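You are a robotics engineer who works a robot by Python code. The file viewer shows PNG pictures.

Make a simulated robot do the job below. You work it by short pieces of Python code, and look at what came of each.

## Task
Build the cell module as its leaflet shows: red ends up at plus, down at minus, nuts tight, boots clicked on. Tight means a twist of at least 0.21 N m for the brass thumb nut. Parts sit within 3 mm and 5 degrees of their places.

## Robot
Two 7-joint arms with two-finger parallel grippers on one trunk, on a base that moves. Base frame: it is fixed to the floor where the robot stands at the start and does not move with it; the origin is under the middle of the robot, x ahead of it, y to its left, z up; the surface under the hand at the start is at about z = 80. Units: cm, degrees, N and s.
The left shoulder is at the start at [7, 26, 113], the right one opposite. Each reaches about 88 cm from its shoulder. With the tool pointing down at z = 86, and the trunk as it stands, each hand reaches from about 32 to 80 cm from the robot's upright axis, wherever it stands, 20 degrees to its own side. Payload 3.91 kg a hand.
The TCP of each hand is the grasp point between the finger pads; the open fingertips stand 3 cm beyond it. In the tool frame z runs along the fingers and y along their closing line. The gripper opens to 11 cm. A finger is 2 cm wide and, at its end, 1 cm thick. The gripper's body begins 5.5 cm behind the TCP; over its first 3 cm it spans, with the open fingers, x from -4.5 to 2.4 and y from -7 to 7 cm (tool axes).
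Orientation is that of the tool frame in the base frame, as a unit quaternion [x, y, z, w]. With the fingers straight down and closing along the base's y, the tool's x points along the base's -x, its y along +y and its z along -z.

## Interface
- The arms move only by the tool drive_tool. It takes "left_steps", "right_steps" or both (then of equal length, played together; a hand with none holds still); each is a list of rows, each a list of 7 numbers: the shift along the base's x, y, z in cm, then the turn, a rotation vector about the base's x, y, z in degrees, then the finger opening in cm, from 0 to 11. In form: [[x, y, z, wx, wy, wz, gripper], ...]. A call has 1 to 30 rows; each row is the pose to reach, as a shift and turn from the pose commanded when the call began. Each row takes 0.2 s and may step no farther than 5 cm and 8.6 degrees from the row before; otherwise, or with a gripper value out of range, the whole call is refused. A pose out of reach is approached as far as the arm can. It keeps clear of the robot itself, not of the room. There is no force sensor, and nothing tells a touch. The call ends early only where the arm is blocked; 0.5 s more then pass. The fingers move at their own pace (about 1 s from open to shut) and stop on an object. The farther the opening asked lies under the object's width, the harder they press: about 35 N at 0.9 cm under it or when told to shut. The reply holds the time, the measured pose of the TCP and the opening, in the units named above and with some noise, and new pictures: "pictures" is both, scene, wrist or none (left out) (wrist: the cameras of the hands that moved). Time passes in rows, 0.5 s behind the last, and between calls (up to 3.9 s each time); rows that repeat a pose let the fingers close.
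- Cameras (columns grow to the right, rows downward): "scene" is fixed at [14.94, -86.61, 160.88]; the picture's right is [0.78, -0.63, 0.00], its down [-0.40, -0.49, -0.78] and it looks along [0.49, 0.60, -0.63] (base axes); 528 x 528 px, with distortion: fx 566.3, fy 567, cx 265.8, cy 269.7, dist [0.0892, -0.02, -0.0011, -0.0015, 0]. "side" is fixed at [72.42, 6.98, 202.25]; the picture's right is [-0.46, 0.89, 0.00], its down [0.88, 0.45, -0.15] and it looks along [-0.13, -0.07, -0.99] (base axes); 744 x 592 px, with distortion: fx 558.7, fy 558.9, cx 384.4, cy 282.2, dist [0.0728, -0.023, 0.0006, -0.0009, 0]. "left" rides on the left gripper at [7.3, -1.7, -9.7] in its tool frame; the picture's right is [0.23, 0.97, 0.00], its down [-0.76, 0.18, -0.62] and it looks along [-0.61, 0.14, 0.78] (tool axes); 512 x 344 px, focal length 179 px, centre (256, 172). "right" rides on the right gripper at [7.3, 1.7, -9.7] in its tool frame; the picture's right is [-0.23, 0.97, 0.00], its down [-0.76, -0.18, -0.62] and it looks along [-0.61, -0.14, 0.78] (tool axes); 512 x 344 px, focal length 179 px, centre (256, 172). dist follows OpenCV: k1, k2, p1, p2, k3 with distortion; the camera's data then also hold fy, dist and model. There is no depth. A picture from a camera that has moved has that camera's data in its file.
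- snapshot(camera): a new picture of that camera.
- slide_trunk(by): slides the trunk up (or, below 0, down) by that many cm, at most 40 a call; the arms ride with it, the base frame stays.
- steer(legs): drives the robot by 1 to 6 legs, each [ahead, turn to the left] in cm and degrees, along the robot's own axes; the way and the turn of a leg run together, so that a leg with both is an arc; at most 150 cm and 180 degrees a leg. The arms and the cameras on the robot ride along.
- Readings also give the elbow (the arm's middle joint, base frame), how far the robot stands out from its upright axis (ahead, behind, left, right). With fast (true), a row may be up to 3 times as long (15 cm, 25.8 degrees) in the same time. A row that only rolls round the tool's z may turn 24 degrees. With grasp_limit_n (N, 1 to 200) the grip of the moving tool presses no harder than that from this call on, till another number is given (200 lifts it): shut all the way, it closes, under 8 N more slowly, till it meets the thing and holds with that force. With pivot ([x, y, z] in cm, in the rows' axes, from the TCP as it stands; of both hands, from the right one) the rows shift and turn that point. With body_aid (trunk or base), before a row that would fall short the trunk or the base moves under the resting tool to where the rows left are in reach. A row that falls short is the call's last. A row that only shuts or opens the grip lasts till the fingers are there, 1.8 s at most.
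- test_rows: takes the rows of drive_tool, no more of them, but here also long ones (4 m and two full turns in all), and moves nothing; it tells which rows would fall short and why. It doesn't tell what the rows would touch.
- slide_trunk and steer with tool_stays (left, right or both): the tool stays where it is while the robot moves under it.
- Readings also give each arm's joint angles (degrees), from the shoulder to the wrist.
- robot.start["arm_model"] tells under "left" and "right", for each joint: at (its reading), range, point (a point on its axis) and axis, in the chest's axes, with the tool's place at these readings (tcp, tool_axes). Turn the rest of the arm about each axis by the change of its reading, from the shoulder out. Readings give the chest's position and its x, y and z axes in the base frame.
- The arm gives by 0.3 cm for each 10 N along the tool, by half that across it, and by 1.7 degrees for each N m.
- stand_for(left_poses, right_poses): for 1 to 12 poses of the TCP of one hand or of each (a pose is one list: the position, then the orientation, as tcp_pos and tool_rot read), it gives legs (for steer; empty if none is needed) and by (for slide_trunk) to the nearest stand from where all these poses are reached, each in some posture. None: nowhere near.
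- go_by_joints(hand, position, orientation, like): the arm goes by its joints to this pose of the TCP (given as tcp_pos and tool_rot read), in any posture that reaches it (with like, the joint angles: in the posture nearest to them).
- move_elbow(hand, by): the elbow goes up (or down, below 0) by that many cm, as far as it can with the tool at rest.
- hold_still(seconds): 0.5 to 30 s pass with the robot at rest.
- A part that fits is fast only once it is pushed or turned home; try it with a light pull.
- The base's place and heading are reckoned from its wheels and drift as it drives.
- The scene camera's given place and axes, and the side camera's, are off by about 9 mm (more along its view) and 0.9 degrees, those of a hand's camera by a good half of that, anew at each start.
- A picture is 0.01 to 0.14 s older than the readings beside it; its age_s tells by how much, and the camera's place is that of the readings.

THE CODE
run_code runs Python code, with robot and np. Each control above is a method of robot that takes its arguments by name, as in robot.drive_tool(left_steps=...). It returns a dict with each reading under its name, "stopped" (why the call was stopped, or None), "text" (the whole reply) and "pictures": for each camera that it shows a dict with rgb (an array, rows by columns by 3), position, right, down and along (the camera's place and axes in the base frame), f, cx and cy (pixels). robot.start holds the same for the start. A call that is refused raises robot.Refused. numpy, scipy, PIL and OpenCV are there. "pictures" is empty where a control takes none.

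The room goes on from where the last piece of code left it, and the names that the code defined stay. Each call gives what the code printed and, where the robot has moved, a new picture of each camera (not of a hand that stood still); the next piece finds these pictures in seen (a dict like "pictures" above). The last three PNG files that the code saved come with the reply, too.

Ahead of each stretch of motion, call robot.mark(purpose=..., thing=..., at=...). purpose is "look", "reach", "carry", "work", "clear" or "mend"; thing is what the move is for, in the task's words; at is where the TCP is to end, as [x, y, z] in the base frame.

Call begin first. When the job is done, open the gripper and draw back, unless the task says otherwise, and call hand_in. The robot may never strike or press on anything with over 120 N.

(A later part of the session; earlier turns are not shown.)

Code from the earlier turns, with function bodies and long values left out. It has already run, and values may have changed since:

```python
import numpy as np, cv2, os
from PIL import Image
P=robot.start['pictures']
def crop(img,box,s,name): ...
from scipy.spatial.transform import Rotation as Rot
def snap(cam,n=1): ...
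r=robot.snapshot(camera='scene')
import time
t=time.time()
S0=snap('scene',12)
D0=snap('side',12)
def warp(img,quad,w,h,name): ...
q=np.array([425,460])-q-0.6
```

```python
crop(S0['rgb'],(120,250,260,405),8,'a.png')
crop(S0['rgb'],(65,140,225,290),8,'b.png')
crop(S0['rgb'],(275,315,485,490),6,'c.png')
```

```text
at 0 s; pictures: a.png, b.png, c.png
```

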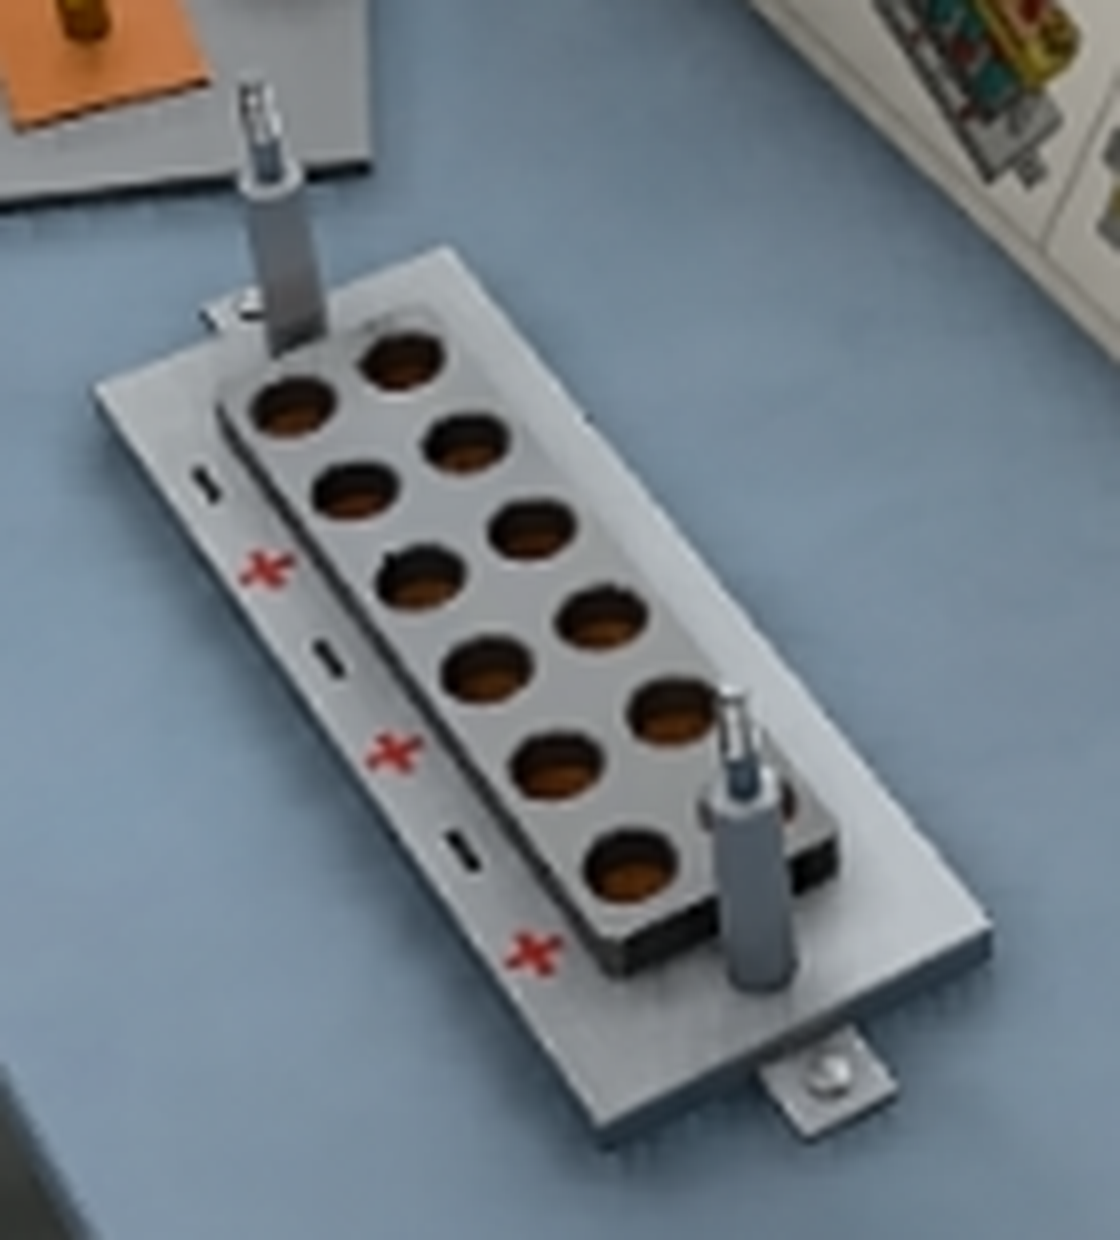

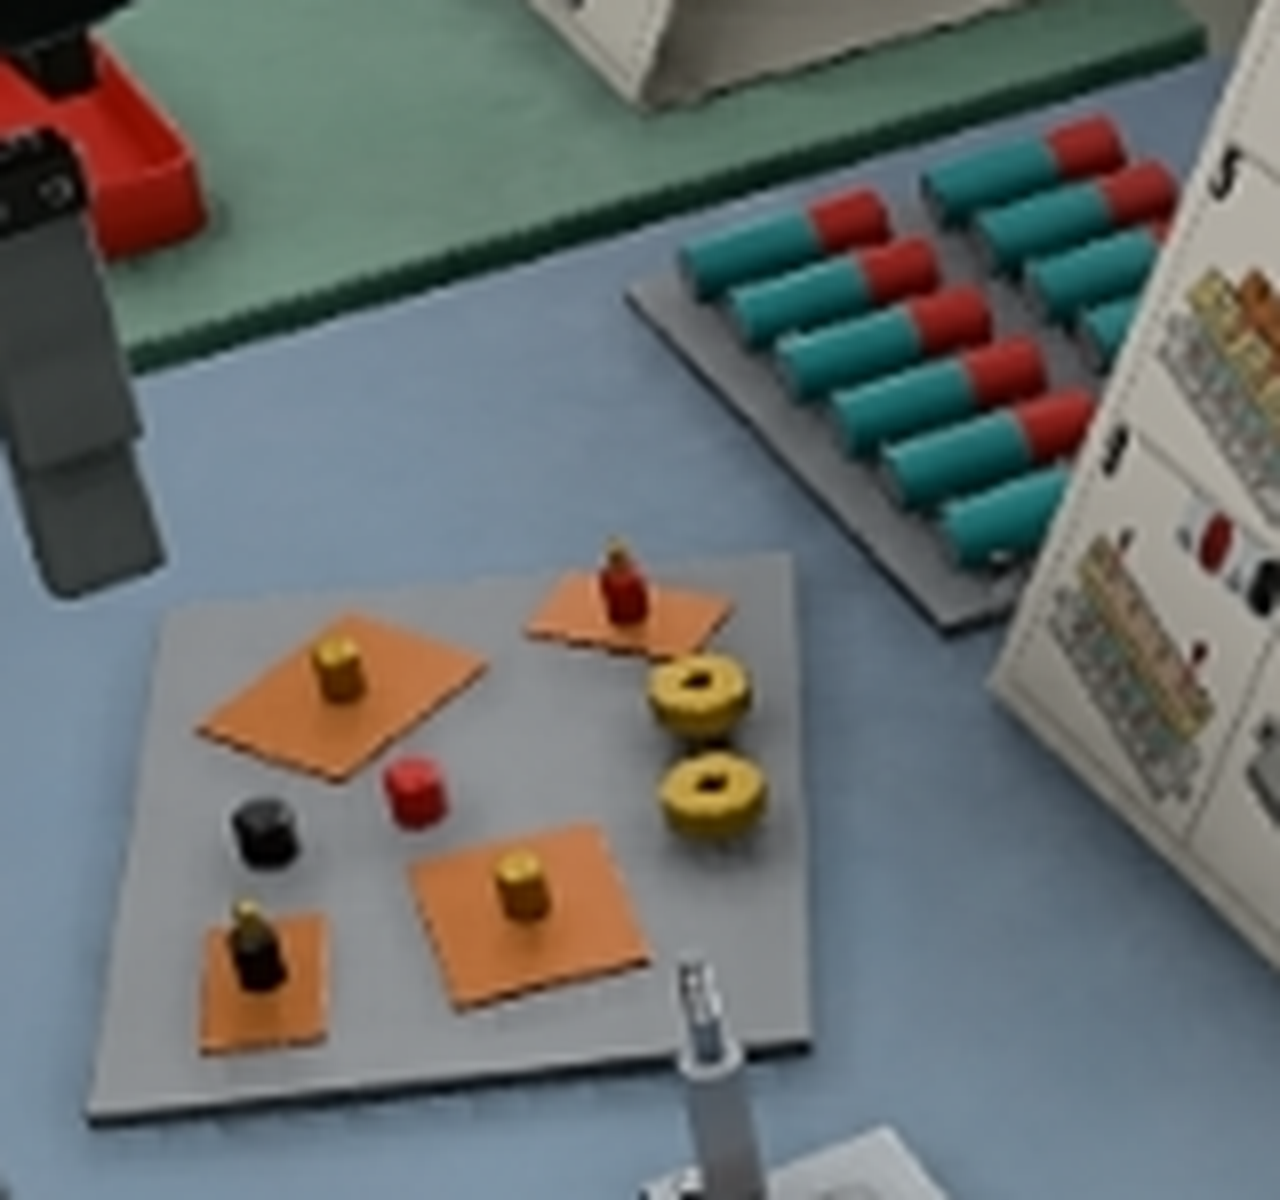

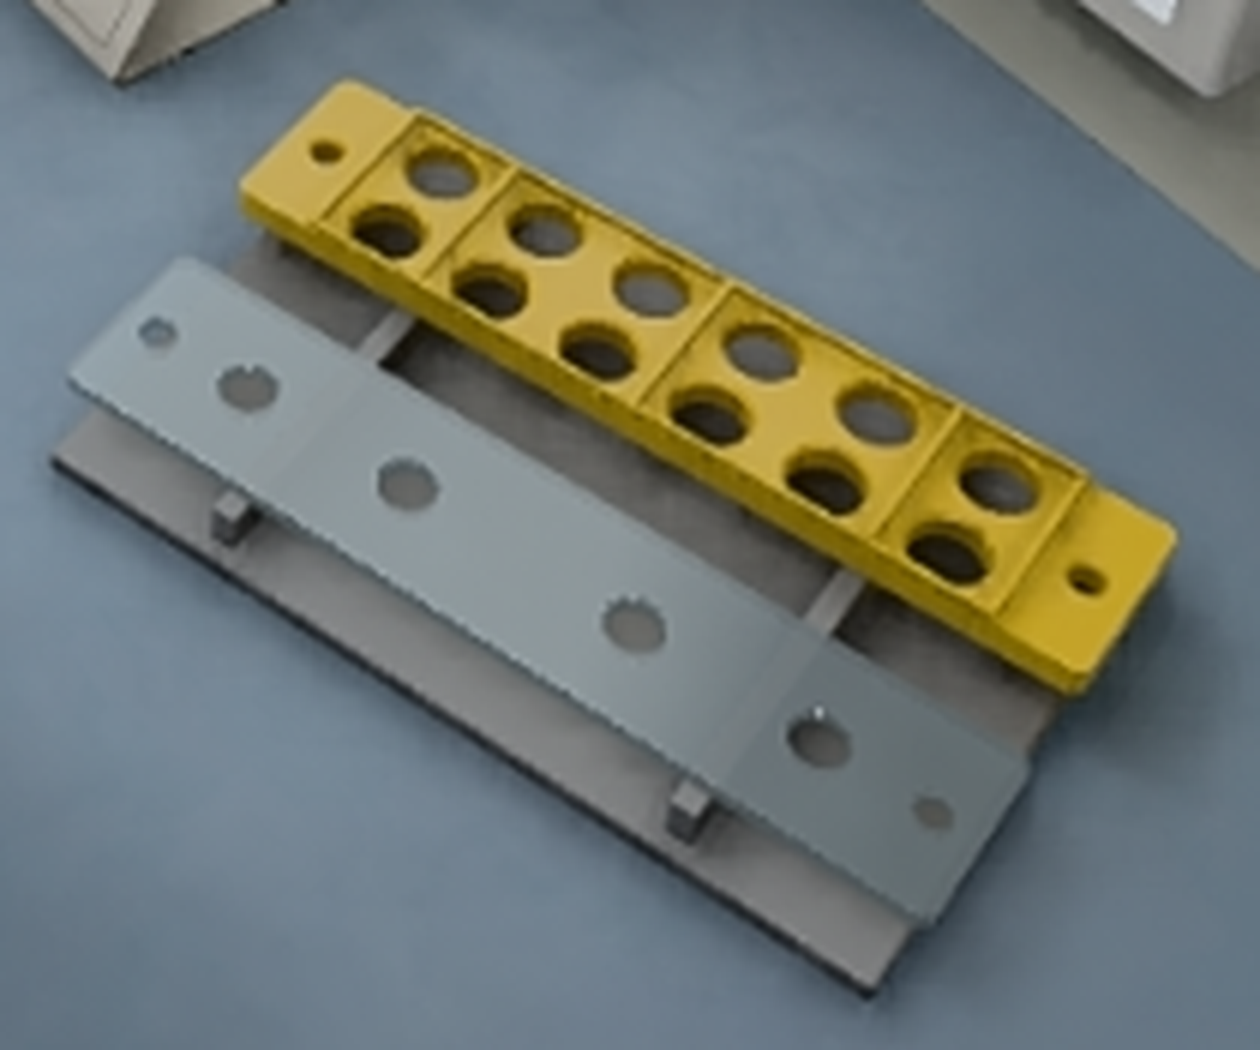

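```python
def camR(p):
    R=np.array([p['right'],p['down'],p['along']],float)
    U,_,Vt=np.linalg.svd(R); return U@Vt
def KD(p):
    K=np.array([[p['f'],0,p['cx']],[0,p.get('fy',p['f']),p['cy']],[0,0,1.]])
    return K,np.array(p.get('dist',np.zeros(5)),float)
def proj(p,X):
    X=np.atleast_2d(np.array(X,float)); K,d=KD(p)
    Y=(X-p['position'])@camR(p).T
    x=Y[:,0]/Y[:,2]; y=Y[:,1]/Y[:,2]; r2=x*x+y*y
    k=1+d[0]*r2+d[1]*r2*r2+d[4]*r2**3
    xd=x*k+2*d[2]*x*y+d[3]*(r2+2*x*x); yd=y*k+d[2]*(r2+2*y*y)+2*d[3]*x*y
    return np.stack([K[0,0]*xd+K[0,2],K[1,1]*yd+K[1,2]],1)
def ray(p,uv):
    K,d=KD(p); n=cv2.undistortPoints(np.array(uv,float).reshape(-1,1,2),K,d).reshape(-1,2)
    v=np.c_[n,np.ones(len(n))]@camR(p); return v/np.linalg.norm(v,axis=1)[:,None]
def onz(p,uv,z):
    v=ray(p,uv); t=(z-p['position'][2])/v[:,2]; return p['position']+v*t[:,None]
def tri(obs):
    A=np.zeros((3,3)); b=np.zeros(3)
    for p,uv in obs:
        v=ray(p,uv)[0]; M=np.eye(3)-np.outer(v,v); A+=M; b+=M@p['position']
    X=np.linalg.solve(A,b)
    return X,[np.round(proj(p,X)[0]-uv,1) for p,uv in obs]
def c2(pt,box0,s): return (np.array(pt,float)+0.5)/s-0.5+np.array(box0)
np.set_printoptions(precision=2,suppress=True,linewidth=160)
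dA=lambda *pt:c2(pt,(265,165),8); dB=lambda *pt:c2(pt,(370,240),4.5); dC=lambda *pt:c2(pt,(80,160),8)
sA=lambda *pt:c2(pt,(120,250),8); sB=lambda *pt:c2(pt,(65,140),8); sC=lambda *pt:c2(pt,(275,315),6)
pairs={
'h0n':(dA(340,280),sA(630,865)),'h1n':(dA(448,350),sA(557,765)),'h2n':(dA(555,423),sA(487,668)),'h3n':(dA(662,493),sA(421,577)),'h4n':(dA(769,564),sA(355,490)),'h5n':(dA(878,635),sA(293,406)),
'h1f':(dA(384,439),sA(673,711)),'h2f':(dA(492,510),sA(602,618)),'h3f':(dA(600,582),sA(532,529)),'h4f':(dA(708,654),sA(466,443)),'h5f':(dA(817,726),sA(402,360)),
'plus0':(dA(397,221),sA(535,954)),'plus2':(dA(609,361),sA(395,752)),'plus4':(dA(822,501),sA(267,569)),
'min1':(dA(503,291),sA(463,850)),'min3':(dA(715,431),sA(329,659)),'min5':(dA(929,571),sA(206,484)),
'bc0':(dA(274,101),sA(603,1128)),'bc1':(dA(72,384),sA(993,925)),'bc2':(dA(898,937),sA(447,246)),'bc3':(dA(1098,644),sA(95,388)),
'scr0':(dA(137,222),sA(829,1073)),
'post0top':(dA(163,172),sA(733,695)),'post1top':(dA(942,685),sA(254,92)),
'post0sh':(dA(190,215),sA(742,797)),'post1sh':(dA(943,715),sA(270,177)),
'tr0':(dB(436,45),sB(88,1112)),'tr1':(dB(118,247),sB(811,1040)),'tr2':(dB(386,667),sB(792,552)),'tr3':(dB(709,456),sB(163,606)),
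'nutA':(dB(268,390),sB(712,783)),'nutB':(dB(333,478),sB(699,681)),
'knobA':(dB(320,270),sB(520,867)),'knobB':(dB(550,411),sB(337,651)),
'bootR':(dB(436,331),sB(413,775)),'bootK':(dB(492,264),sB(263,815)),
'termK':(dB(423,157),sB(247,910)),'termR':(dB(440,553),sB(616,547)),
'pA0':(dB(308,187),sB(457,1008)),'pA1':(dB(233,265),sB(650,962)),'pA2':(dB(331,361),sB(596,824)),'pA3':(dB(406,284),sB(408,866)),
'pB0':(dB(495,338),sB(340,779)),'pB1':(dB(483,479),sB(488,663)),'pB2':(dB(597,490),sB(352,613)),'pB3':(dB(607,348),sB(196,731)),
'pK0':(dB(411,103),sB(201,1052)),'pK1':(dB(360,139),sB(326,1041)),'pK2':(dB(423,228),sB(325,914)),'pK3':(dB(474,190),sB(207,927)),
'pR0':(dB(373,526),sB(690,662)),'pR1':(dB(381,595),sB(735,599)),'pR2':(dB(495,581),sB(573,573)),'pR3':(dB(485,513),sB(526,632)),
'ct0':(dB(678,927),sB(627,291)),'ct1':(dB(252,632),sB(948,626)),
'fh0':(dC(181,513),sC(1086,579)),'fh1':(dC(1053,762),sC(326,151)),
'cv0':(dC(302,225),sC(932,812)),'cv1':(dC(416,258),sC(819,739)),'cv2':(dC(606,313),sC(634,624)),'cv3':(dC(859,385),sC(408,484)),'cv4':(dC(1048,438),sC(248,388)),'cv5':(dC(1160,470),sC(157,332)),
'rk0':(dC(360,101),sC(872,988)),'rk1':(dC(1254,357),sC(52,456)),
'lf_tl':(np.array([425,460])-np.array([260,42])/5-.5,np.array([280,60])/5+[180,95]-.5),
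'lf_tr':(np.array([425,460])-np.array([1305,710])/5-.5,np.array([930,472])/5+[180,95]-.5),
'lf_br':(np.array([425,460])-np.array([868,950])/5-.5,np.array([572,1168])/5+[180,95]-.5),
'lf_bl':(np.array([425,460])-np.array([60,445])/5-.5,np.array([45,655])/5+[180,95]-.5),
}
for k,(a,b) in pairs.items():
    X,e=tri([(D0,a),(S0,b)]); print(k,X,e)
```

```text
h0n [ 49.03 -24.53  84.42] [array([-2.4,  1.4]), array([-3.3,  0.3])]
h1n [ 49.42 -20.98  84.5 ] [array([-2.3,  1.4]), array([-3.2,  0.2])]
h2n [ 49.86 -17.41  84.59] [array([-2.1,  1.3]), array([-2.9,  0.2])]
h3n [ 50.26 -13.91  84.69] [array([-2. ,  1.3]), array([-2.7,  0.1])]
h4n [ 50.63 -10.4   84.78] [array([-1.8,  1.2]), array([-2.4,  0.1])]
h5n [51.02 -6.88 84.88] [array([-1.7,  1.1]), array([-2.2,  0.1])]
h1f [ 52.4  -21.33  84.59] [array([-2.3,  1.4]), array([-3.1,  0.2])]
h2f [ 52.8  -17.79  84.67] [array([-2.2,  1.3]), array([-3. ,  0.2])]
h3f [ 53.19 -14.25  84.74] [array([-2. ,  1.2]), array([-2.7,  0.2])]
h4f [ 53.59 -10.72  84.84] [array([-1.9,  1.2]), array([-2.4,  0.1])]
h5f [53.98 -7.18 84.95] [array([-1.7,  1.1]), array([-2.2,  0.1])]
plus0 [ 46.55 -24.28  83.03] [array([-2.2,  1.4]), array([-3.3,  0.2])]
plus2 [ 47.36 -17.18  83.24] [array([-2. ,  1.3]), array([-2.8,  0.2])]
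plus4 [ 48.16 -10.12  83.42] [array([-1.7,  1.2]), array([-2.4,  0.1])]
min1 [ 46.96 -20.72  83.15] [array([-2.1,  1.3]), array([-3. ,  0.2])]
min3 [ 47.76 -13.65  83.32] [array([-1.8,  1.2]), array([-2.5,  0.1])]
min5 [48.54 -6.61 83.5 ] [array([-1.6,  1.1]), array([-2.1,  0.1])]
bc0 [ 45.08 -29.05  82.68] [array([-2.6,  1.5]), array([-3.9,  0.3])]
bc1 [ 54.82 -30.09  83.08] [array([-3.1,  1.6]), array([-4.1,  0.4])]
bc2 [57.92 -2.75 83.75] [array([-1.8,  1.1]), array([-2.2,  0.1])]
bc3 [48.22 -1.6  83.43] [array([-1.5,  1.1]), array([-2.,  0.])]
scr0 [ 49.82 -30.82  82.51] [array([-2.6,  1.5]), array([-3.8,  0.4])]
post0top [ 50.07 -27.9   91.8 ] [array([-2.4,  1.4]), array([-3.3,  0.3])]
post1top [52.73 -3.98 92.22] [array([-1.5,  1. ]), array([-1.9,  0. ])]
post0sh [ 50.12 -27.76  88.54] [array([-2.5,  1.4]), array([-3.5,  0.3])]
post1sh [52.88 -3.86 89.39] [array([-1.4,  0.9]), array([-1.8,  0. ])]
tr0 [42.45 11.43 83.24] [array([-0.6,  0.5]), array([-0.8, -0. ])]
tr1 [58.48  2.11 83.35] [array([-1.9,  1.2]), array([-2.2,  0.1])]
tr2 [70.18 21.98 84.36] [array([-1.6,  1. ]), array([-1.6,  0. ])]
tr3 [54.31 31.26 84.13] [array([-0.1,  0.1]), array([-0.2, -0. ])]
nutA [61.38 11.48 85.41] [array([-1.4,  0.9]), array([-1.6,  0. ])]
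nutB [63.62 15.95 85.57] [array([-1.3,  0.9]), array([-1.4,  0. ])]
knobA [55.23 11.17 85.51] [array([-1.1,  0.8]), array([-1.4, -0. ])]
knobB [56.19 23.51 85.79] [array([-0.8,  0.5]), array([-0.9, -0. ])]
bootR [55.22 17.28 85.24] [array([-0.9,  0.6]), array([-1., -0.])]
bootK [51.14 18.25 85.14] [array([-0.7,  0.5]), array([-0.9, -0. ])]
termK [48.31 13.09 86.18] [array([-0.8,  0.6]), array([-1.1, -0. ])]
termR [64.46 21.66 87.  ] [array([-1. ,  0.7]), array([-1.1, -0. ])]
pA0 [51.71  8.93 83.67] [array([-1.4,  1. ]), array([-1.7, -0. ])]
pA1 [56.73  7.41 83.71] [array([-1.5,  1. ]), array([-1.9,  0. ])]
pA2 [58.66 13.57 84.04] [array([-1.3,  0.9]), array([-1.5, -0. ])]
pA3 [53.69 15.15 83.96] [array([-0.9,  0.7]), array([-1.1, -0. ])]
pB0 [54.09 19.97 84.11] [array([-1. ,  0.7]), array([-1.1, -0. ])]
pB1 [60.22 22.34 84.28] [array([-0.6,  0.4]), array([-0.7, -0. ])]
pB2 [58.29 27.22 84.34] [array([-0.8,  0.5]), array([-0.9, -0. ])]
pB3 [52.06 24.86 84.02] [array([-0.8,  0.6]), array([-0.9, -0.1])]
pK0 [45.68 11.57 83.55] [array([-0.9,  0.6]), array([-1.2, -0. ])]
pK1 [48.44 10.12 83.44] [array([-1.3,  0.9]), array([-1.6, -0. ])]
pK2 [50.91 14.7  83.85] [array([-0.9,  0.7]), array([-1.2, -0. ])]
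pK3 [48.14 16.07 83.92] [array([-0.8,  0.6]), array([-1., -0.])]
pR0 [64.68 18.65 84.37] [array([-1.4,  0.9]), array([-1.5, -0. ])]
pR1 [67.32 20.35 84.65] [array([-1.3,  0.8]), array([-1.3,  0. ])]
pR2 [64.3  24.75 84.58] [array([-1.1,  0.8]), array([-1.2, -0. ])]
pR3 [61.72 23.02 84.41] [array([-1.2,  0.8]), array([-1.3, -0. ])]
ct0 [74.23 38.63 84.67] [array([-0.8,  0.5]), array([-0.7, -0. ])]
ct1 [71.7  15.76 84.21] [array([-2.1,  1.3]), array([-2.1,  0.1])]
fh0 [ 74.02 -60.58  85.13] [array([-5.8,  1.3]), array([-7.2,  1.3])]
fh1 [ 69.34 -36.73  85.38] [array([-4.1,  1.6]), array([-4.8,  0.8])]
cv0 [ 65.71 -62.26  84.32] [array([-5.3,  1.3]), array([-7.1,  1.1])]
cv1 [ 65.14 -59.11  84.36] [array([-5.2,  1.4]), array([-6.9,  1.1])]
cv2 [ 64.11 -53.8   84.43] [array([-4.8,  1.5]), array([-6.2,  1. ])]
cv3 [ 62.74 -46.78  84.51] [array([-4.4,  1.6]), array([-5.7,  0.9])]
cv4 [ 61.66 -41.52  84.55] [array([-3.9,  1.6]), array([-5.1,  0.7])]
cv5 [ 61.03 -38.38  84.62] [array([-3.7,  1.6]), array([-4.7,  0.7])]
rk0 [ 61.85 -63.82  82.35] [array([-5.2,  1.3]), array([-7.3,  1. ])]
rk1 [ 56.88 -38.52  82.41] [array([-3.7,  1.7]), array([-4.9,  0.6])]
lf_tl [ 85.56  11.3  109.9 ] [array([-1.9,  1.1]), array([-1.5,  0.2])]
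lf_tr [ 82.8  -29.74 108.86] [array([-5.4,  1.8]), array([-4.8,  1.3])]
lf_br [ 68.17 -28.5   82.81] [array([-3.7,  1.7]), array([-4.4,  0.6])]
lf_bl [71.16 12.5  83.93] [array([-1.9,  1.2]), array([-1.9,  0.1])]
at 0 s; pictures: none, as the robot has not moved
```

```python
L0=snap('left',8); R0=snap('right',8)
print({a:b for a,b in L0.items() if a not in('rgb','f32')})
print({a:b for a,b in R0.items() if a not in('rgb','f32')})
crop(R0['rgb'],(180,55,450,195),5.5,'a.png')
crop(L0['rgb'],(100,0,370,215),5.5,'b.png')
crop(D0['rgb'],(330,70,460,160),10,'c.png')
```

```text
{'position': array([ 48.52,  28.25, 124.22]), 'right': array([-0.23,  0.97, -0.  ]), 'down': array([0.76, 0.18, 0.62]), 'along': array([ 0.61,  0.14, -0.78]), 'f': 179.4, 'cx': 256.0, 'cy': 172.0, 'age_s': 0.013}
{'position': array([ 29.9 ,  -8.92, 127.1 ]), 'right': array([0.23, 0.97, 0.  ]), 'down': array([ 0.76, -0.18,  0.62]), 'along': array([ 0.61, -0.14, -0.78]), 'f': 179.4, 'cx': 256.0, 'cy': 172.0, 'age_s': 0.031}
at 0 s; pictures: a.png, b.png, c.png
```

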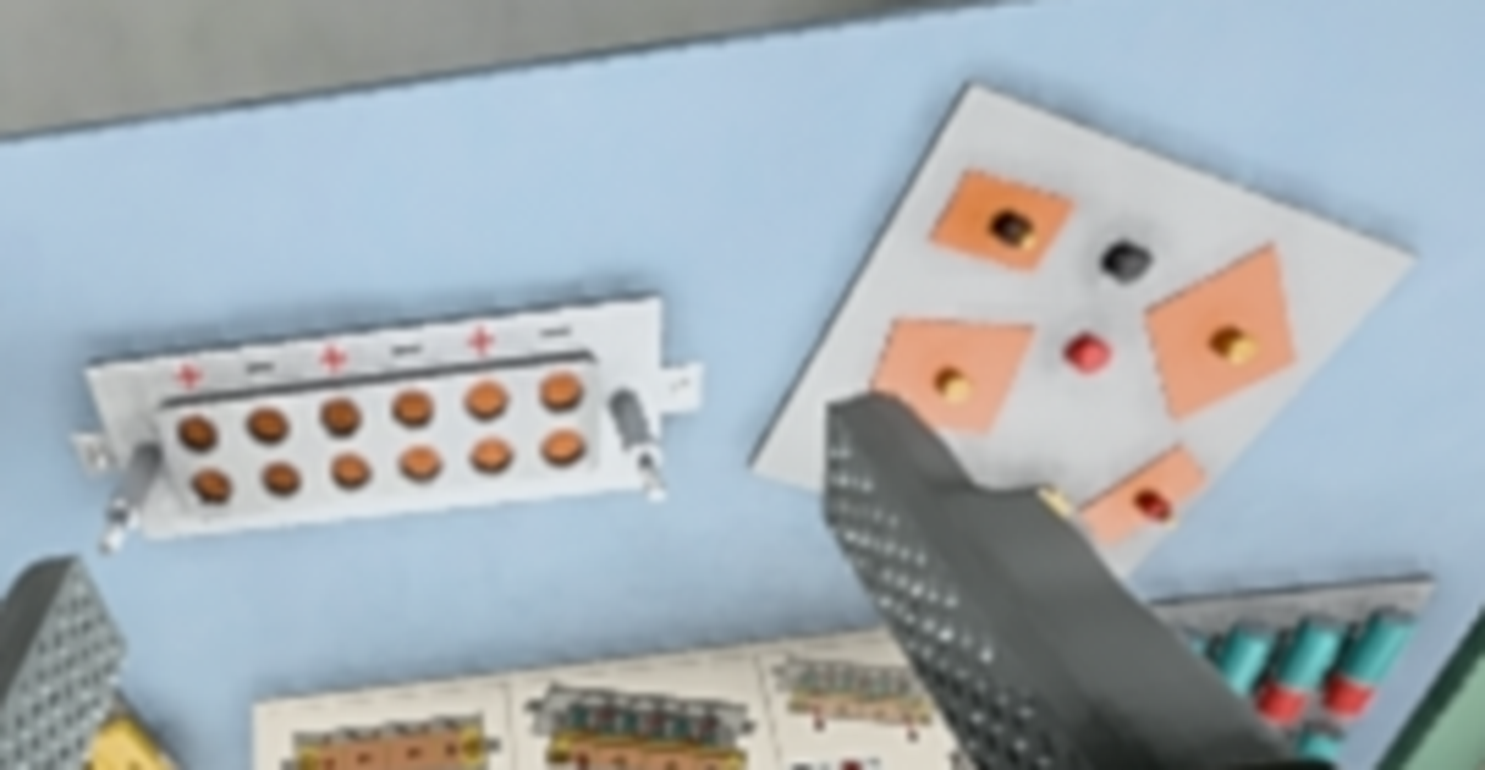

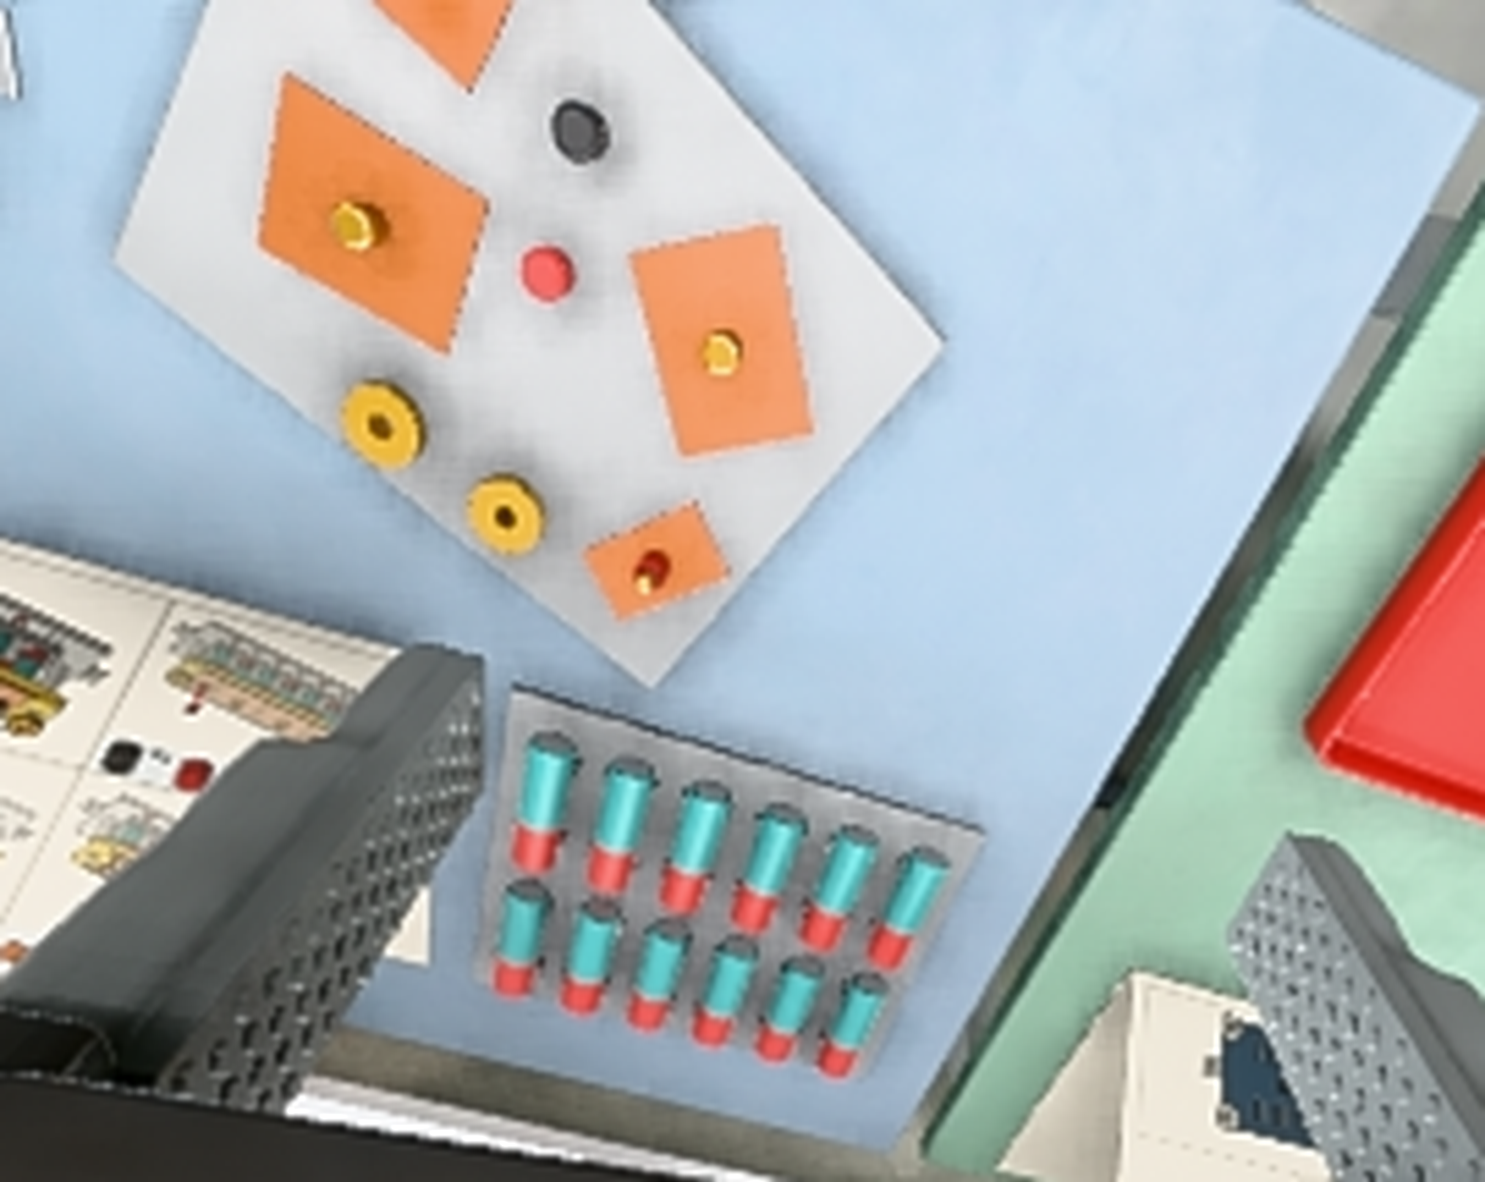

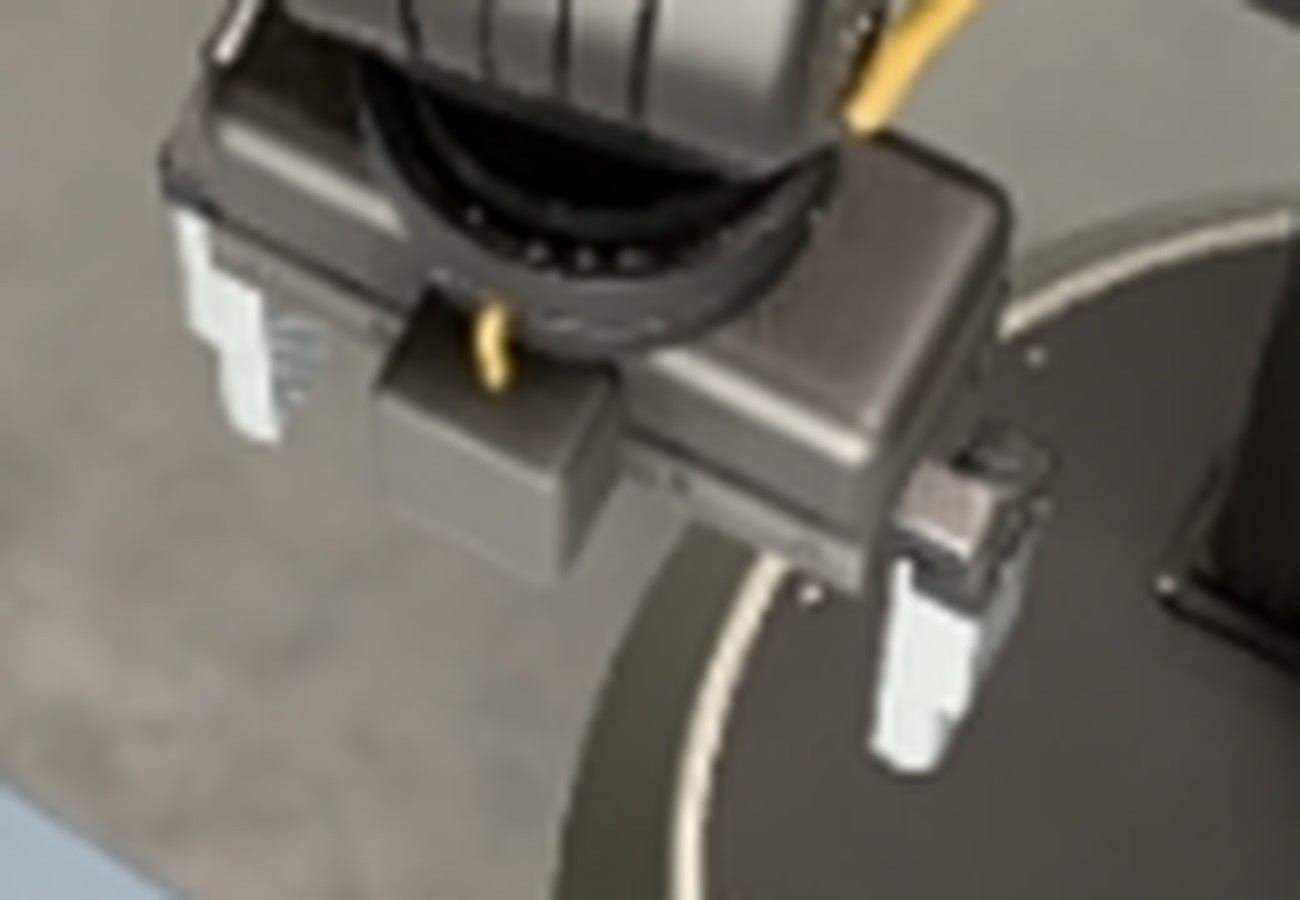

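```python
from scipy.optimize import least_squares
st=robot.start
def TR(r,h): return np.array(r[h+'_tcp_pos'],float),Rot.from_quat(r[h+'_tool_rot']).as_matrix()
for h,p in (('left',L0),('right',R0)):
    t,R=TR(st,h)
    print(h,np.round((p['position']-t)@R,3),np.round(camR(p)@R,4).tolist())
rA=lambda *pt:c2(pt,(180,55),5.5); lA=lambda *pt:c2(pt,(100,0),5.5)
for h,p,f,pts in (('right',R0,rA,[(828,405),(826,520),(75,557),(127,650)]),('left',L0,lA,[(1289,833),(1226,932),(484,658),(484,783)])):
    t,R=TR(st,h)
    for X,uv in zip([(1,5.5,3),(-1,5.5,3),(1,-5.5,3),(-1,-5.5,3)],pts):
        print(h,X,proj(p,t+R@np.array(X)),f(*uv))
t,R=TR(st,'right')
for X in [(-1,5.5,3),(-1,6.5,3),(-1,-5.5,3),(-1,-6.5,3)]:
    print((proj(D0,t+R@np.array(X))-[330,70]+.5)*10)
crop(L0['rgb'],(40,100,470,300),3.5,'a.png')
crop(R0['rgb'],(80,110,470,310),3.5,'b.png')
crop(D0['rgb'],(505,285,625,385),9,'c.png')
```

```text
left [ 7.19 -1.77 -9.78] [[0.2278, 0.9737, 0.0001], [-0.763, 0.1786, -0.6212], [-0.6049, 0.1414, 0.7836]]
right [ 7.36  1.79 -9.62] [[-0.2282, 0.9736, -0.0022], [-0.7616, -0.1799, -0.6226], [-0.6066, -0.1404, 0.7825]]
right (1, 5.5, 3) [[324.35 122.  ]] [330.14 128.23]
right (-1, 5.5, 3) [[324.28 145.15]] [329.77 149.14]
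right (1, -5.5, 3) [[187.02 151.28]] [193.23 155.86]
right (-1, -5.5, 3) [[197.39 169.96]] [202.68 172.77]
left (1, 5.5, 3) [[324.78 148.71]] [333.95 151.05]
left (-1, 5.5, 3) [[314.47 167.58]] [322.5  169.05]
left (1, -5.5, 3) [[187.68 119.35]] [187.59 119.23]
left (-1, -5.5, 3) [[187.75 142.71]] [187.59 141.95]
[[839.85 740.05]]
[[894.22 766.84]]
[[245.67 445.76]]
[[191.94 419.02]]
at 0 s; pictures: a.png, b.png, c.png
```

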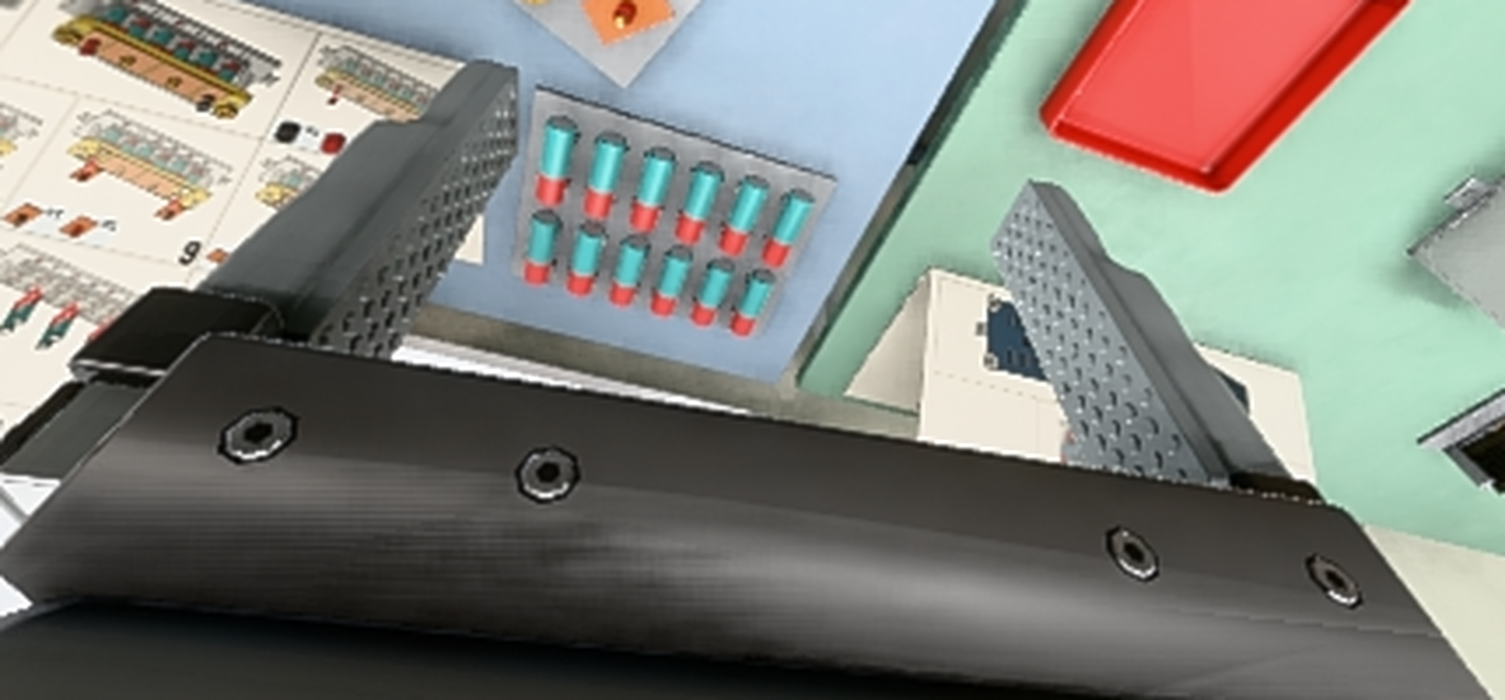

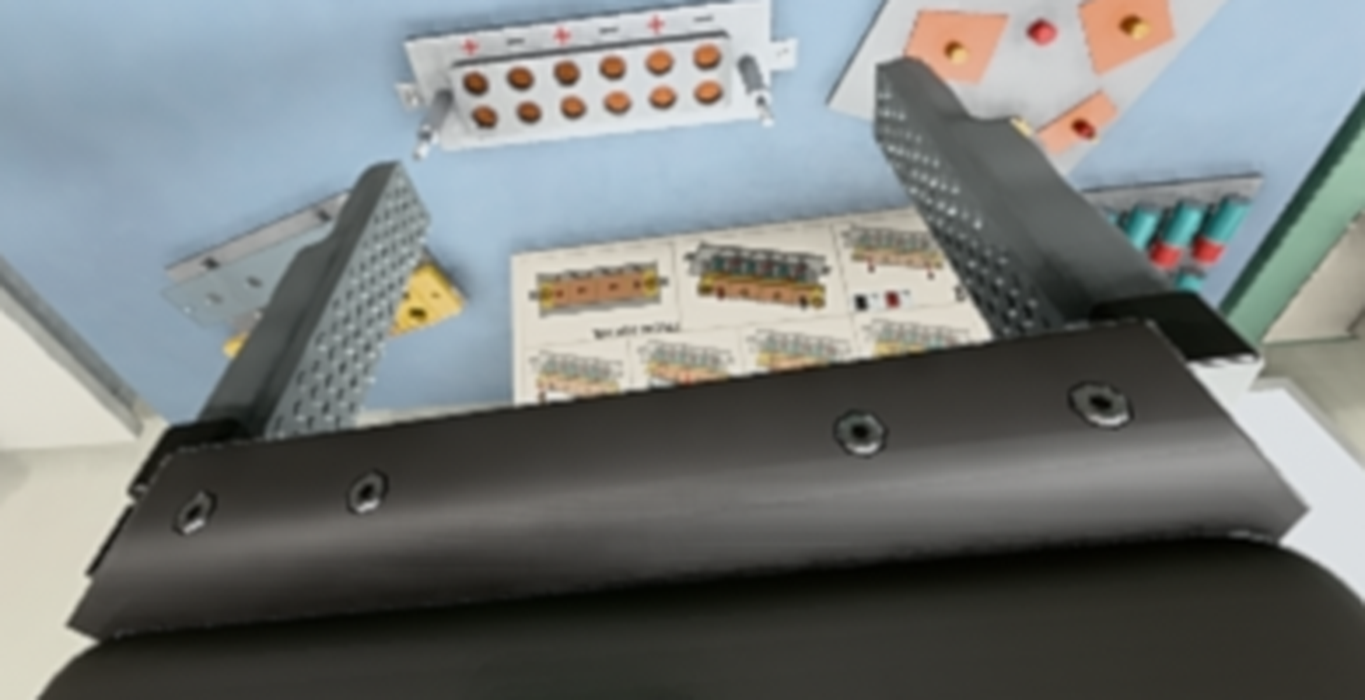

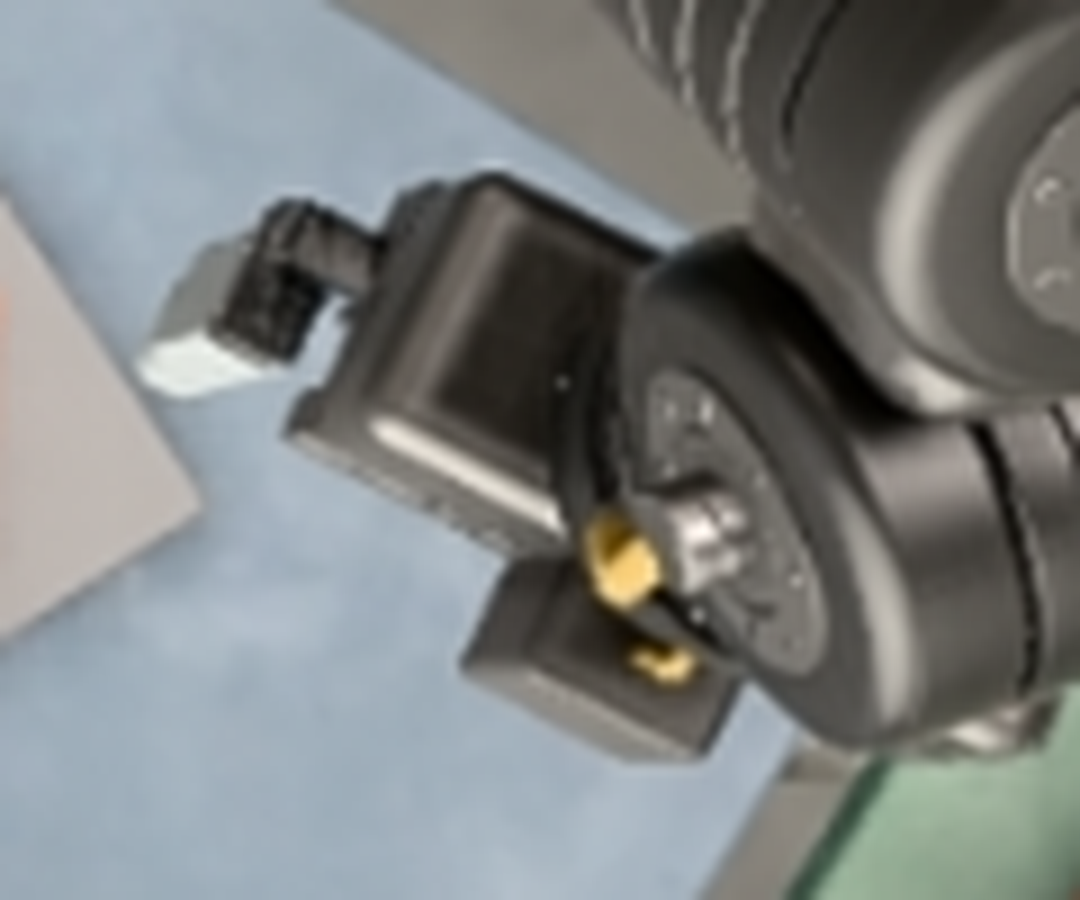

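```python
src='''
MOUNT={}
def mount(h):
    s=1 if h=='left' else -1
    R=np.array([[0.228*s,0.9737,0],[-0.762,0.1786*s,-0.6225],[-0.6062,0.1416*s,0.7826]]); U,_,Vt=np.linalg.svd(R)
    return np.array([7.28,-1.72*s,-9.7]),U@Vt
def corr(p,c):
    q=dict(p); R=camR(p)
    q['position']=p['position']+c[:3]@R
    R2=Rot.from_rotvec(np.radians(c[3:6])).as_matrix()@R
    q['right'],q['down'],q['along']=R2
    return q
def toolcam(h):
    t,R=mount(h); return dict(position=t,right=R[0],down=R[1],along=R[2],f=179.4,cx=256.,cy=172.)
def tool_of(p,h):
    t,R=mount(h); Rt=camR(p).T@R
    return p['position']-Rt@t,Rt
PAR={}; PRI={}; OBS=[]; PT={}; VIEW={}
def par(n,v,s=None,m=None):
    PAR[n]=np.atleast_1d(np.array(v,float))
    if s is not None: PRI[n]=(PAR[n].copy() if m is None else np.array(m,float),np.array(s,float))
def view(n,p,kind):
    VIEW[n]=({k:v for k,v in p.items() if k not in('rgb','f32')},kind)
def vcam(n,Q=None):
    Q=Q or PAR; p,kind=VIEW[n]; q=corr(p,Q['c_'+kind])
    if 'v_'+n in Q: q=corr(q,Q['v_'+n])
    return q
def point(n,Q=None):
    Q=Q or PAR
    return PT[n](Q) if n in PT else Q[n]
def ob(v,n,uv,s=0.4):
    OBS[:]=[o for o in OBS if not(o[0]==v and o[1]==n)]
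    OBS.append((v,n,np.array(uv,float),s))
def solve(show=1.0):
    names=list(PAR); sz=[len(PAR[n]) for n in names]; ix=np.cumsum([0]+sz)
    un=lambda x:{n:x[ix[i]:ix[i+1]] for i,n in enumerate(names)}
    byv={}
    for o in OBS: byv.setdefault(o[0],[]).append(o)
    pn=set(o[1] for o in OBS)
    def res(x):
        Q=un(x); r=[]; X={n:point(n,Q) for n in pn}
        for v,os_ in byv.items():
            e=proj(vcam(v,Q),[X[o[1]] for o in os_])-np.array([o[2] for o in os_])
            e=e/np.array([o[3] for o in os_])[:,None]
            e=np.sign(e)*np.sqrt(2*4*(np.sqrt(1+e*e/4)-1))
            r.append(e.ravel())
        for n,(m,s) in PRI.items(): r.append((Q[n]-m)/s)
        return np.concatenate(r)
    x0=np.concatenate([PAR[n] for n in names])
    s=least_squares(res,x0,method='lm',max_nfev=30*len(x0))
    PAR.update({k:v.copy() for k,v in un(s.x).items()})
    C=np.linalg.pinv(s.jac.T@s.jac); SD.update(un(np.sqrt(np.diag(C))))
    print('cost',round(s.cost,1),'n',len(s.fun))
    for v,os_ in byv.items():
        e=proj(vcam(v),[point(o[1]) for o in os_])-np.array([o[2] for o in os_])
        print(v,'rms %.2f'%np.sqrt((e**2).mean()),[(o[1],np.round(a,1).tolist()) for o,a in zip(os_,e) if np.abs(a).max()>show])
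SD={}
def Rz(a): return Rot.from_euler('z',a,degrees=True).as_matrix()
def onbase(Q,u,v,z):
    b=Q['base']; a=np.radians(b[2]); c,s=np.cos(a),np.sin(a)
    return np.array([b[0]+c*v-s*u,b[1]+s*v+c*u,z])
'''
exec(src)
par('c_scene',np.zeros(6),[.7,.7,1.2,.6,.6,.6]); par('c_side',np.zeros(6),[.7,.7,1.2,.6,.6,.6])
par('c_left',np.zeros(6),[.35,.35,.6,.35,.35,.35]); par('c_right',np.zeros(6),[.35,.35,.6,.35,.35,.35])
view('S0',S0,'scene'); view('D0',D0,'side'); view('L0',L0,'left'); view('R0',R0,'right')
view('Lt',toolcam('left'),'left'); view('Rt',toolcam('right'),'right')
par('base',[51.5,-15.8,-6.5]); par('pitch',[3.6,3.0]); par('zh',83); par('zp',82); par('bdim',[14,5,4.0]); par('post',[12.2,87,90])
for i in range(6):
    for nm,s in (('n',-1),('f',1)):
        PT['h%d%s'%(i,nm)]=lambda Q,i=i,s=s:onbase(Q,(i-2.5)*Q['pitch'][0],s*Q['pitch'][1]/2,Q['zh'][0])
    PT[('plus%d' if i%2==0 else 'min%d')%i]=lambda Q,i=i:onbase(Q,(i-2.5)*Q['pitch'][0],-Q['bdim'][2],Q['zp'][0])
for k,(a,b) in enumerate([(-1,-1),(-1,1),(1,1),(1,-1)]):
    PT['bc%d'%k]=lambda Q,a=a,b=b:onbase(Q,a*Q['bdim'][0],b*Q['bdim'][1],Q['zp'][0])
for k,a in enumerate([-1,1]):
    PT['post%dtop'%k]=lambda Q,a=a:onbase(Q,a*Q['post'][0],0,Q['post'][2])
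    PT['post%dsh'%k]=lambda Q,a=a:onbase(Q,a*Q['post'][0],0,Q['post'][1])
groups={'ztr':['tr0','tr1','tr2','tr3','ct0','ct1','rk0','rk1'],'zpl':[k for k in pairs if k[0]=='p' and k[1] in 'ABKR'],'znut':['nutA','nutB'],'zknob':['knobA','knobB'],'zboot':['bootR','bootK'],'zterm':['termK','termR'],'zfr':['fh0','fh1'],'zcv':['cv%d'%i for i in range(6)]}
def gpoint(k,g,xy):
    par('xy_'+k,xy); PT[k]=lambda Q,k=k,g=g:np.r_[Q['xy_'+k],Q[g][0]]
for k,(a,b) in pairs.items():
    X,e=tri([(D0,a),(S0,b)])
    if k not in PT:
        g=[g for g in groups if k in groups[g]]
        if g: par(g[0],X[2]); gpoint(k,g[0],X[:2])
        else: par(k,X)
    s=1.0 if k[:2] in('lf','po') else 0.25 if k[0] in 'h' or k[:2] in('cv','fh','nu','mi','pl') else 0.45
    ob('D0',k,a,s); ob('S0',k,b,s)
for k,uv in {'h0n':(197,433),'h1n':(268,425),'h2n':(340,417),'h3n':(413,409),'h4n':(487,400),'h5n':(561,391),'h0f':(211,486),'h1f':(281,479),'h2f':(350,471),'h3f':(420,463),'h4f':(491,455),'h5f':(563,447),
 'plus0':(189,375),'min1':(260,367),'plus2':(333,358),'min3':(407,349),'plus4':(481,341),'min5':(555,332),'bc0':(86,367),'bc3':(660,296),'tr0':(974,83),'tr1':(750,466),'tr3':(1418,257),
 'pK0':(968,170),'pK1':(930,238),'pK2':(1032,273),'pK3':(1076,203),'pA0':(896,319),'pA3':(1037,324),'pA2':(986,436),'pB0':(1144,314),'pB1':(1178,422),'pB2':(1298,358),'pB3':(1275,241),'ct0':(1433,577),'lf_br':(254,703),'post0top':(108,545),'post1top':(656,492)}.items(): ob('R0',k,rA(*uv),0.3 if k[0] in 'hm' or k[:2]=='pl' else .6)
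for k,uv in {'tr1':(113,262),'tr2':(652,689),'tr3':(946,341),'pA0':(286,71),'pA1':(258,244),'pA2':(448,356),'pA3':(490,204),'pB0':(630,256),'pB1':(684,457),'pB2':(815,432),'pB3':(777,224),'pK2':(470,93),
 'pR0':(583,552),'pR1':(620,621),'pR2':(731,573),'pR3':(696,500),'nutA':(380,427),'nutB':(505,516),'knobA':(352,226),'knobB':(720,354),'bootR':(546,273),'bootK':(577,131),'termR':(645,583),'ct0':(985,833),'ct1':(513,689)}.items(): ob('L0',k,lA(*uv),0.4)
par('tip',[1,0,3],[.05,.05,.08])
for nm,(a,b) in {'tpp':(1,1),'tmp':(-1,1),'tpm':(1,-1),'tmm':(-1,-1)}.items():
    PT[nm]=lambda Q,a=a,b=b:np.array([a*Q['tip'][0],b*(5.5+Q['tip'][1]),Q['tip'][2]])
for v,f,pts in (('Rt',rA,[(828,405),(826,520),(75,557),(127,650)]),('Lt',lA,[(1289,833),(1226,932),(484,658),(484,783)])):
    for n,uv in zip(['tpp','tmp','tpm','tmm'],pts): ob(v,n,f(*uv),0.7)
tR,RR=tool_of(R0,'right'); tL,RL=tool_of(L0,'left'); print(tR,tL)
for n,(t_,R_,a,b) in {'R0tmp':(tR,RR,-1,1),'R0tmm':(tR,RR,-1,-1),'L0tmm':(tL,RL,-1,-1)}.items():
    PT[n]=lambda Q,t_=t_,R_=R_,a=a,b=b:t_+R_@np.array([a*Q['tip'][0],b*(5.5+Q['tip'][1]),Q['tip'][2]])
ob('D0','R0tmp',c2((870,750),(330,70),10),.7); ob('D0','R0tmm',c2((278,443),(330,70),10),.7)
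solve()
for k in PAR: print(k,PAR[k],SD[k])
```

```text
[ 37.19 -10.64 117.4 ] [ 55.8   29.97 114.52]
cost 48.5 n 453
D0 rms 0.21 []
S0 rms 0.22 []
R0 rms 0.30 [('pA2', [0.4, -1.1])]
L0 rms 0.14 []
Rt rms 0.13 []
Lt rms 0.35 []
c_scene [ 0.39  0.58  1.31  1.09  0.49 -0.23] [0.29 0.25 0.36 0.11 0.14 0.14]
c_side [ 0.29 -0.37 -0.62  0.26  0.27  0.55] [0.27 0.39 0.3  0.2  0.14 0.14]
c_left [-0.36 -0.09  0.75  0.06  0.25  0.03] [0.07 0.08 0.12 0.23 0.23 0.14]
c_right [-0.34 -0.42 -0.25 -0.04  0.14  0.23] [0.05 0.07 0.13 0.18 0.13 0.12]
base [ 50.98 -16.4   -6.03] [0.11 0.09 0.15]
pitch [3.62 3.01] [0.01 0.02]
zh [82.] [0.23]
zp [80.65] [0.24]
bdim [14.01  4.96  4.02] [0.06 0.04 0.02]
post [12.23 86.38 89.46] [0.08 0.28 0.24]
scr0 [ 49.37 -31.58  80.16] [0.14 0.16 0.27]
ztr [80.1] [0.24]
xy_tr0 [41.6  11.44] [0.12 0.11]
xy_tr1 [57.94  2.01] [0.14 0.1 ]
xy_tr2 [69.93 22.76] [0.18 0.14]
xy_tr3 [53.53 32.15] [0.15 0.15]
znut [81.77] [0.24]
xy_nutA [60.9  11.74] [0.14 0.1 ]
xy_nutB [63.17 16.39] [0.15 0.11]
zknob [82.05] [0.24]
xy_knobA [54.62 11.34] [0.13 0.1 ]
xy_knobB [55.53 24.08] [0.14 0.12]
zboot [81.61] [0.24]
xy_bootR [54.56 17.68] [0.13 0.11]
xy_bootK [50.39 18.58] [0.13 0.1 ]
zterm [83.01] [0.24]
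xy_termK [47.55 13.15] [0.13 0.12]
xy_termR [64.04 22.33] [0.16 0.12]
zpl [80.43] [0.24]
xy_pA0 [51.04  8.93] [0.13 0.1 ]
xy_pA1 [56.14  7.39] [0.13 0.1 ]
xy_pA2 [58.16 13.86] [0.14 0.11]
xy_pA3 [53.05 15.45] [0.13 0.1 ]
xy_pB0 [53.46 20.37] [0.13 0.11]
xy_pB1 [59.67 23.  ] [0.15 0.12]
xy_pB2 [57.61 27.97] [0.15 0.13]
xy_pB3 [51.34 25.36] [0.14 0.12]
xy_pK0 [44.9  11.54] [0.13 0.11]
xy_pK1 [47.67 10.09] [0.13 0.11]
xy_pK2 [50.21 14.85] [0.13 0.1 ]
xy_pK3 [47.37 16.29] [0.13 0.12]
xy_pR0 [64.29 19.25] [0.16 0.12]
xy_pR1 [66.97 21.06] [0.17 0.13]
xy_pR2 [63.82 25.54] [0.17 0.13]
xy_pR3 [61.18 23.69] [0.16 0.13]
xy_ct0 [74.02 40.15] [0.22 0.19]
xy_ct1 [71.47 16.36] [0.18 0.13]
zfr [82.68] [0.24]
xy_fh0 [ 74.21 -61.41] [0.21 0.27]
xy_fh1 [ 69.25 -37.39] [0.17 0.18]
zcv [82.13] [0.23]
xy_cv0 [ 65.75 -63.13] [0.2  0.26]
xy_cv1 [ 65.15 -59.98] [0.19 0.25]
xy_cv2 [ 64.06 -54.64] [0.18 0.23]
xy_cv3 [ 62.61 -47.58] [0.17 0.2 ]
xy_cv4 [ 61.46 -42.29] [0.16 0.19]
xy_cv5 [ 60.81 -39.12] [0.15 0.17]
xy_rk0 [ 61.9  -64.72] [0.21 0.27]
xy_rk1 [ 56.58 -39.32] [0.16 0.18]
lf_tl [ 85.96  11.95 105.97] [0.24 0.21 0.31]
lf_tr [ 82.99 -30.28 106.09] [0.24 0.22 0.27]
lf_br [ 67.97 -29.14  79.95] [0.22 0.2  0.34]
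lf_bl [70.94 12.98 79.91] [0.24 0.23 0.42]
tip [0.94 0.05 2.97] [0.02 0.04 0.08]
at 0 s; pictures: none, as the robot has not moved
```

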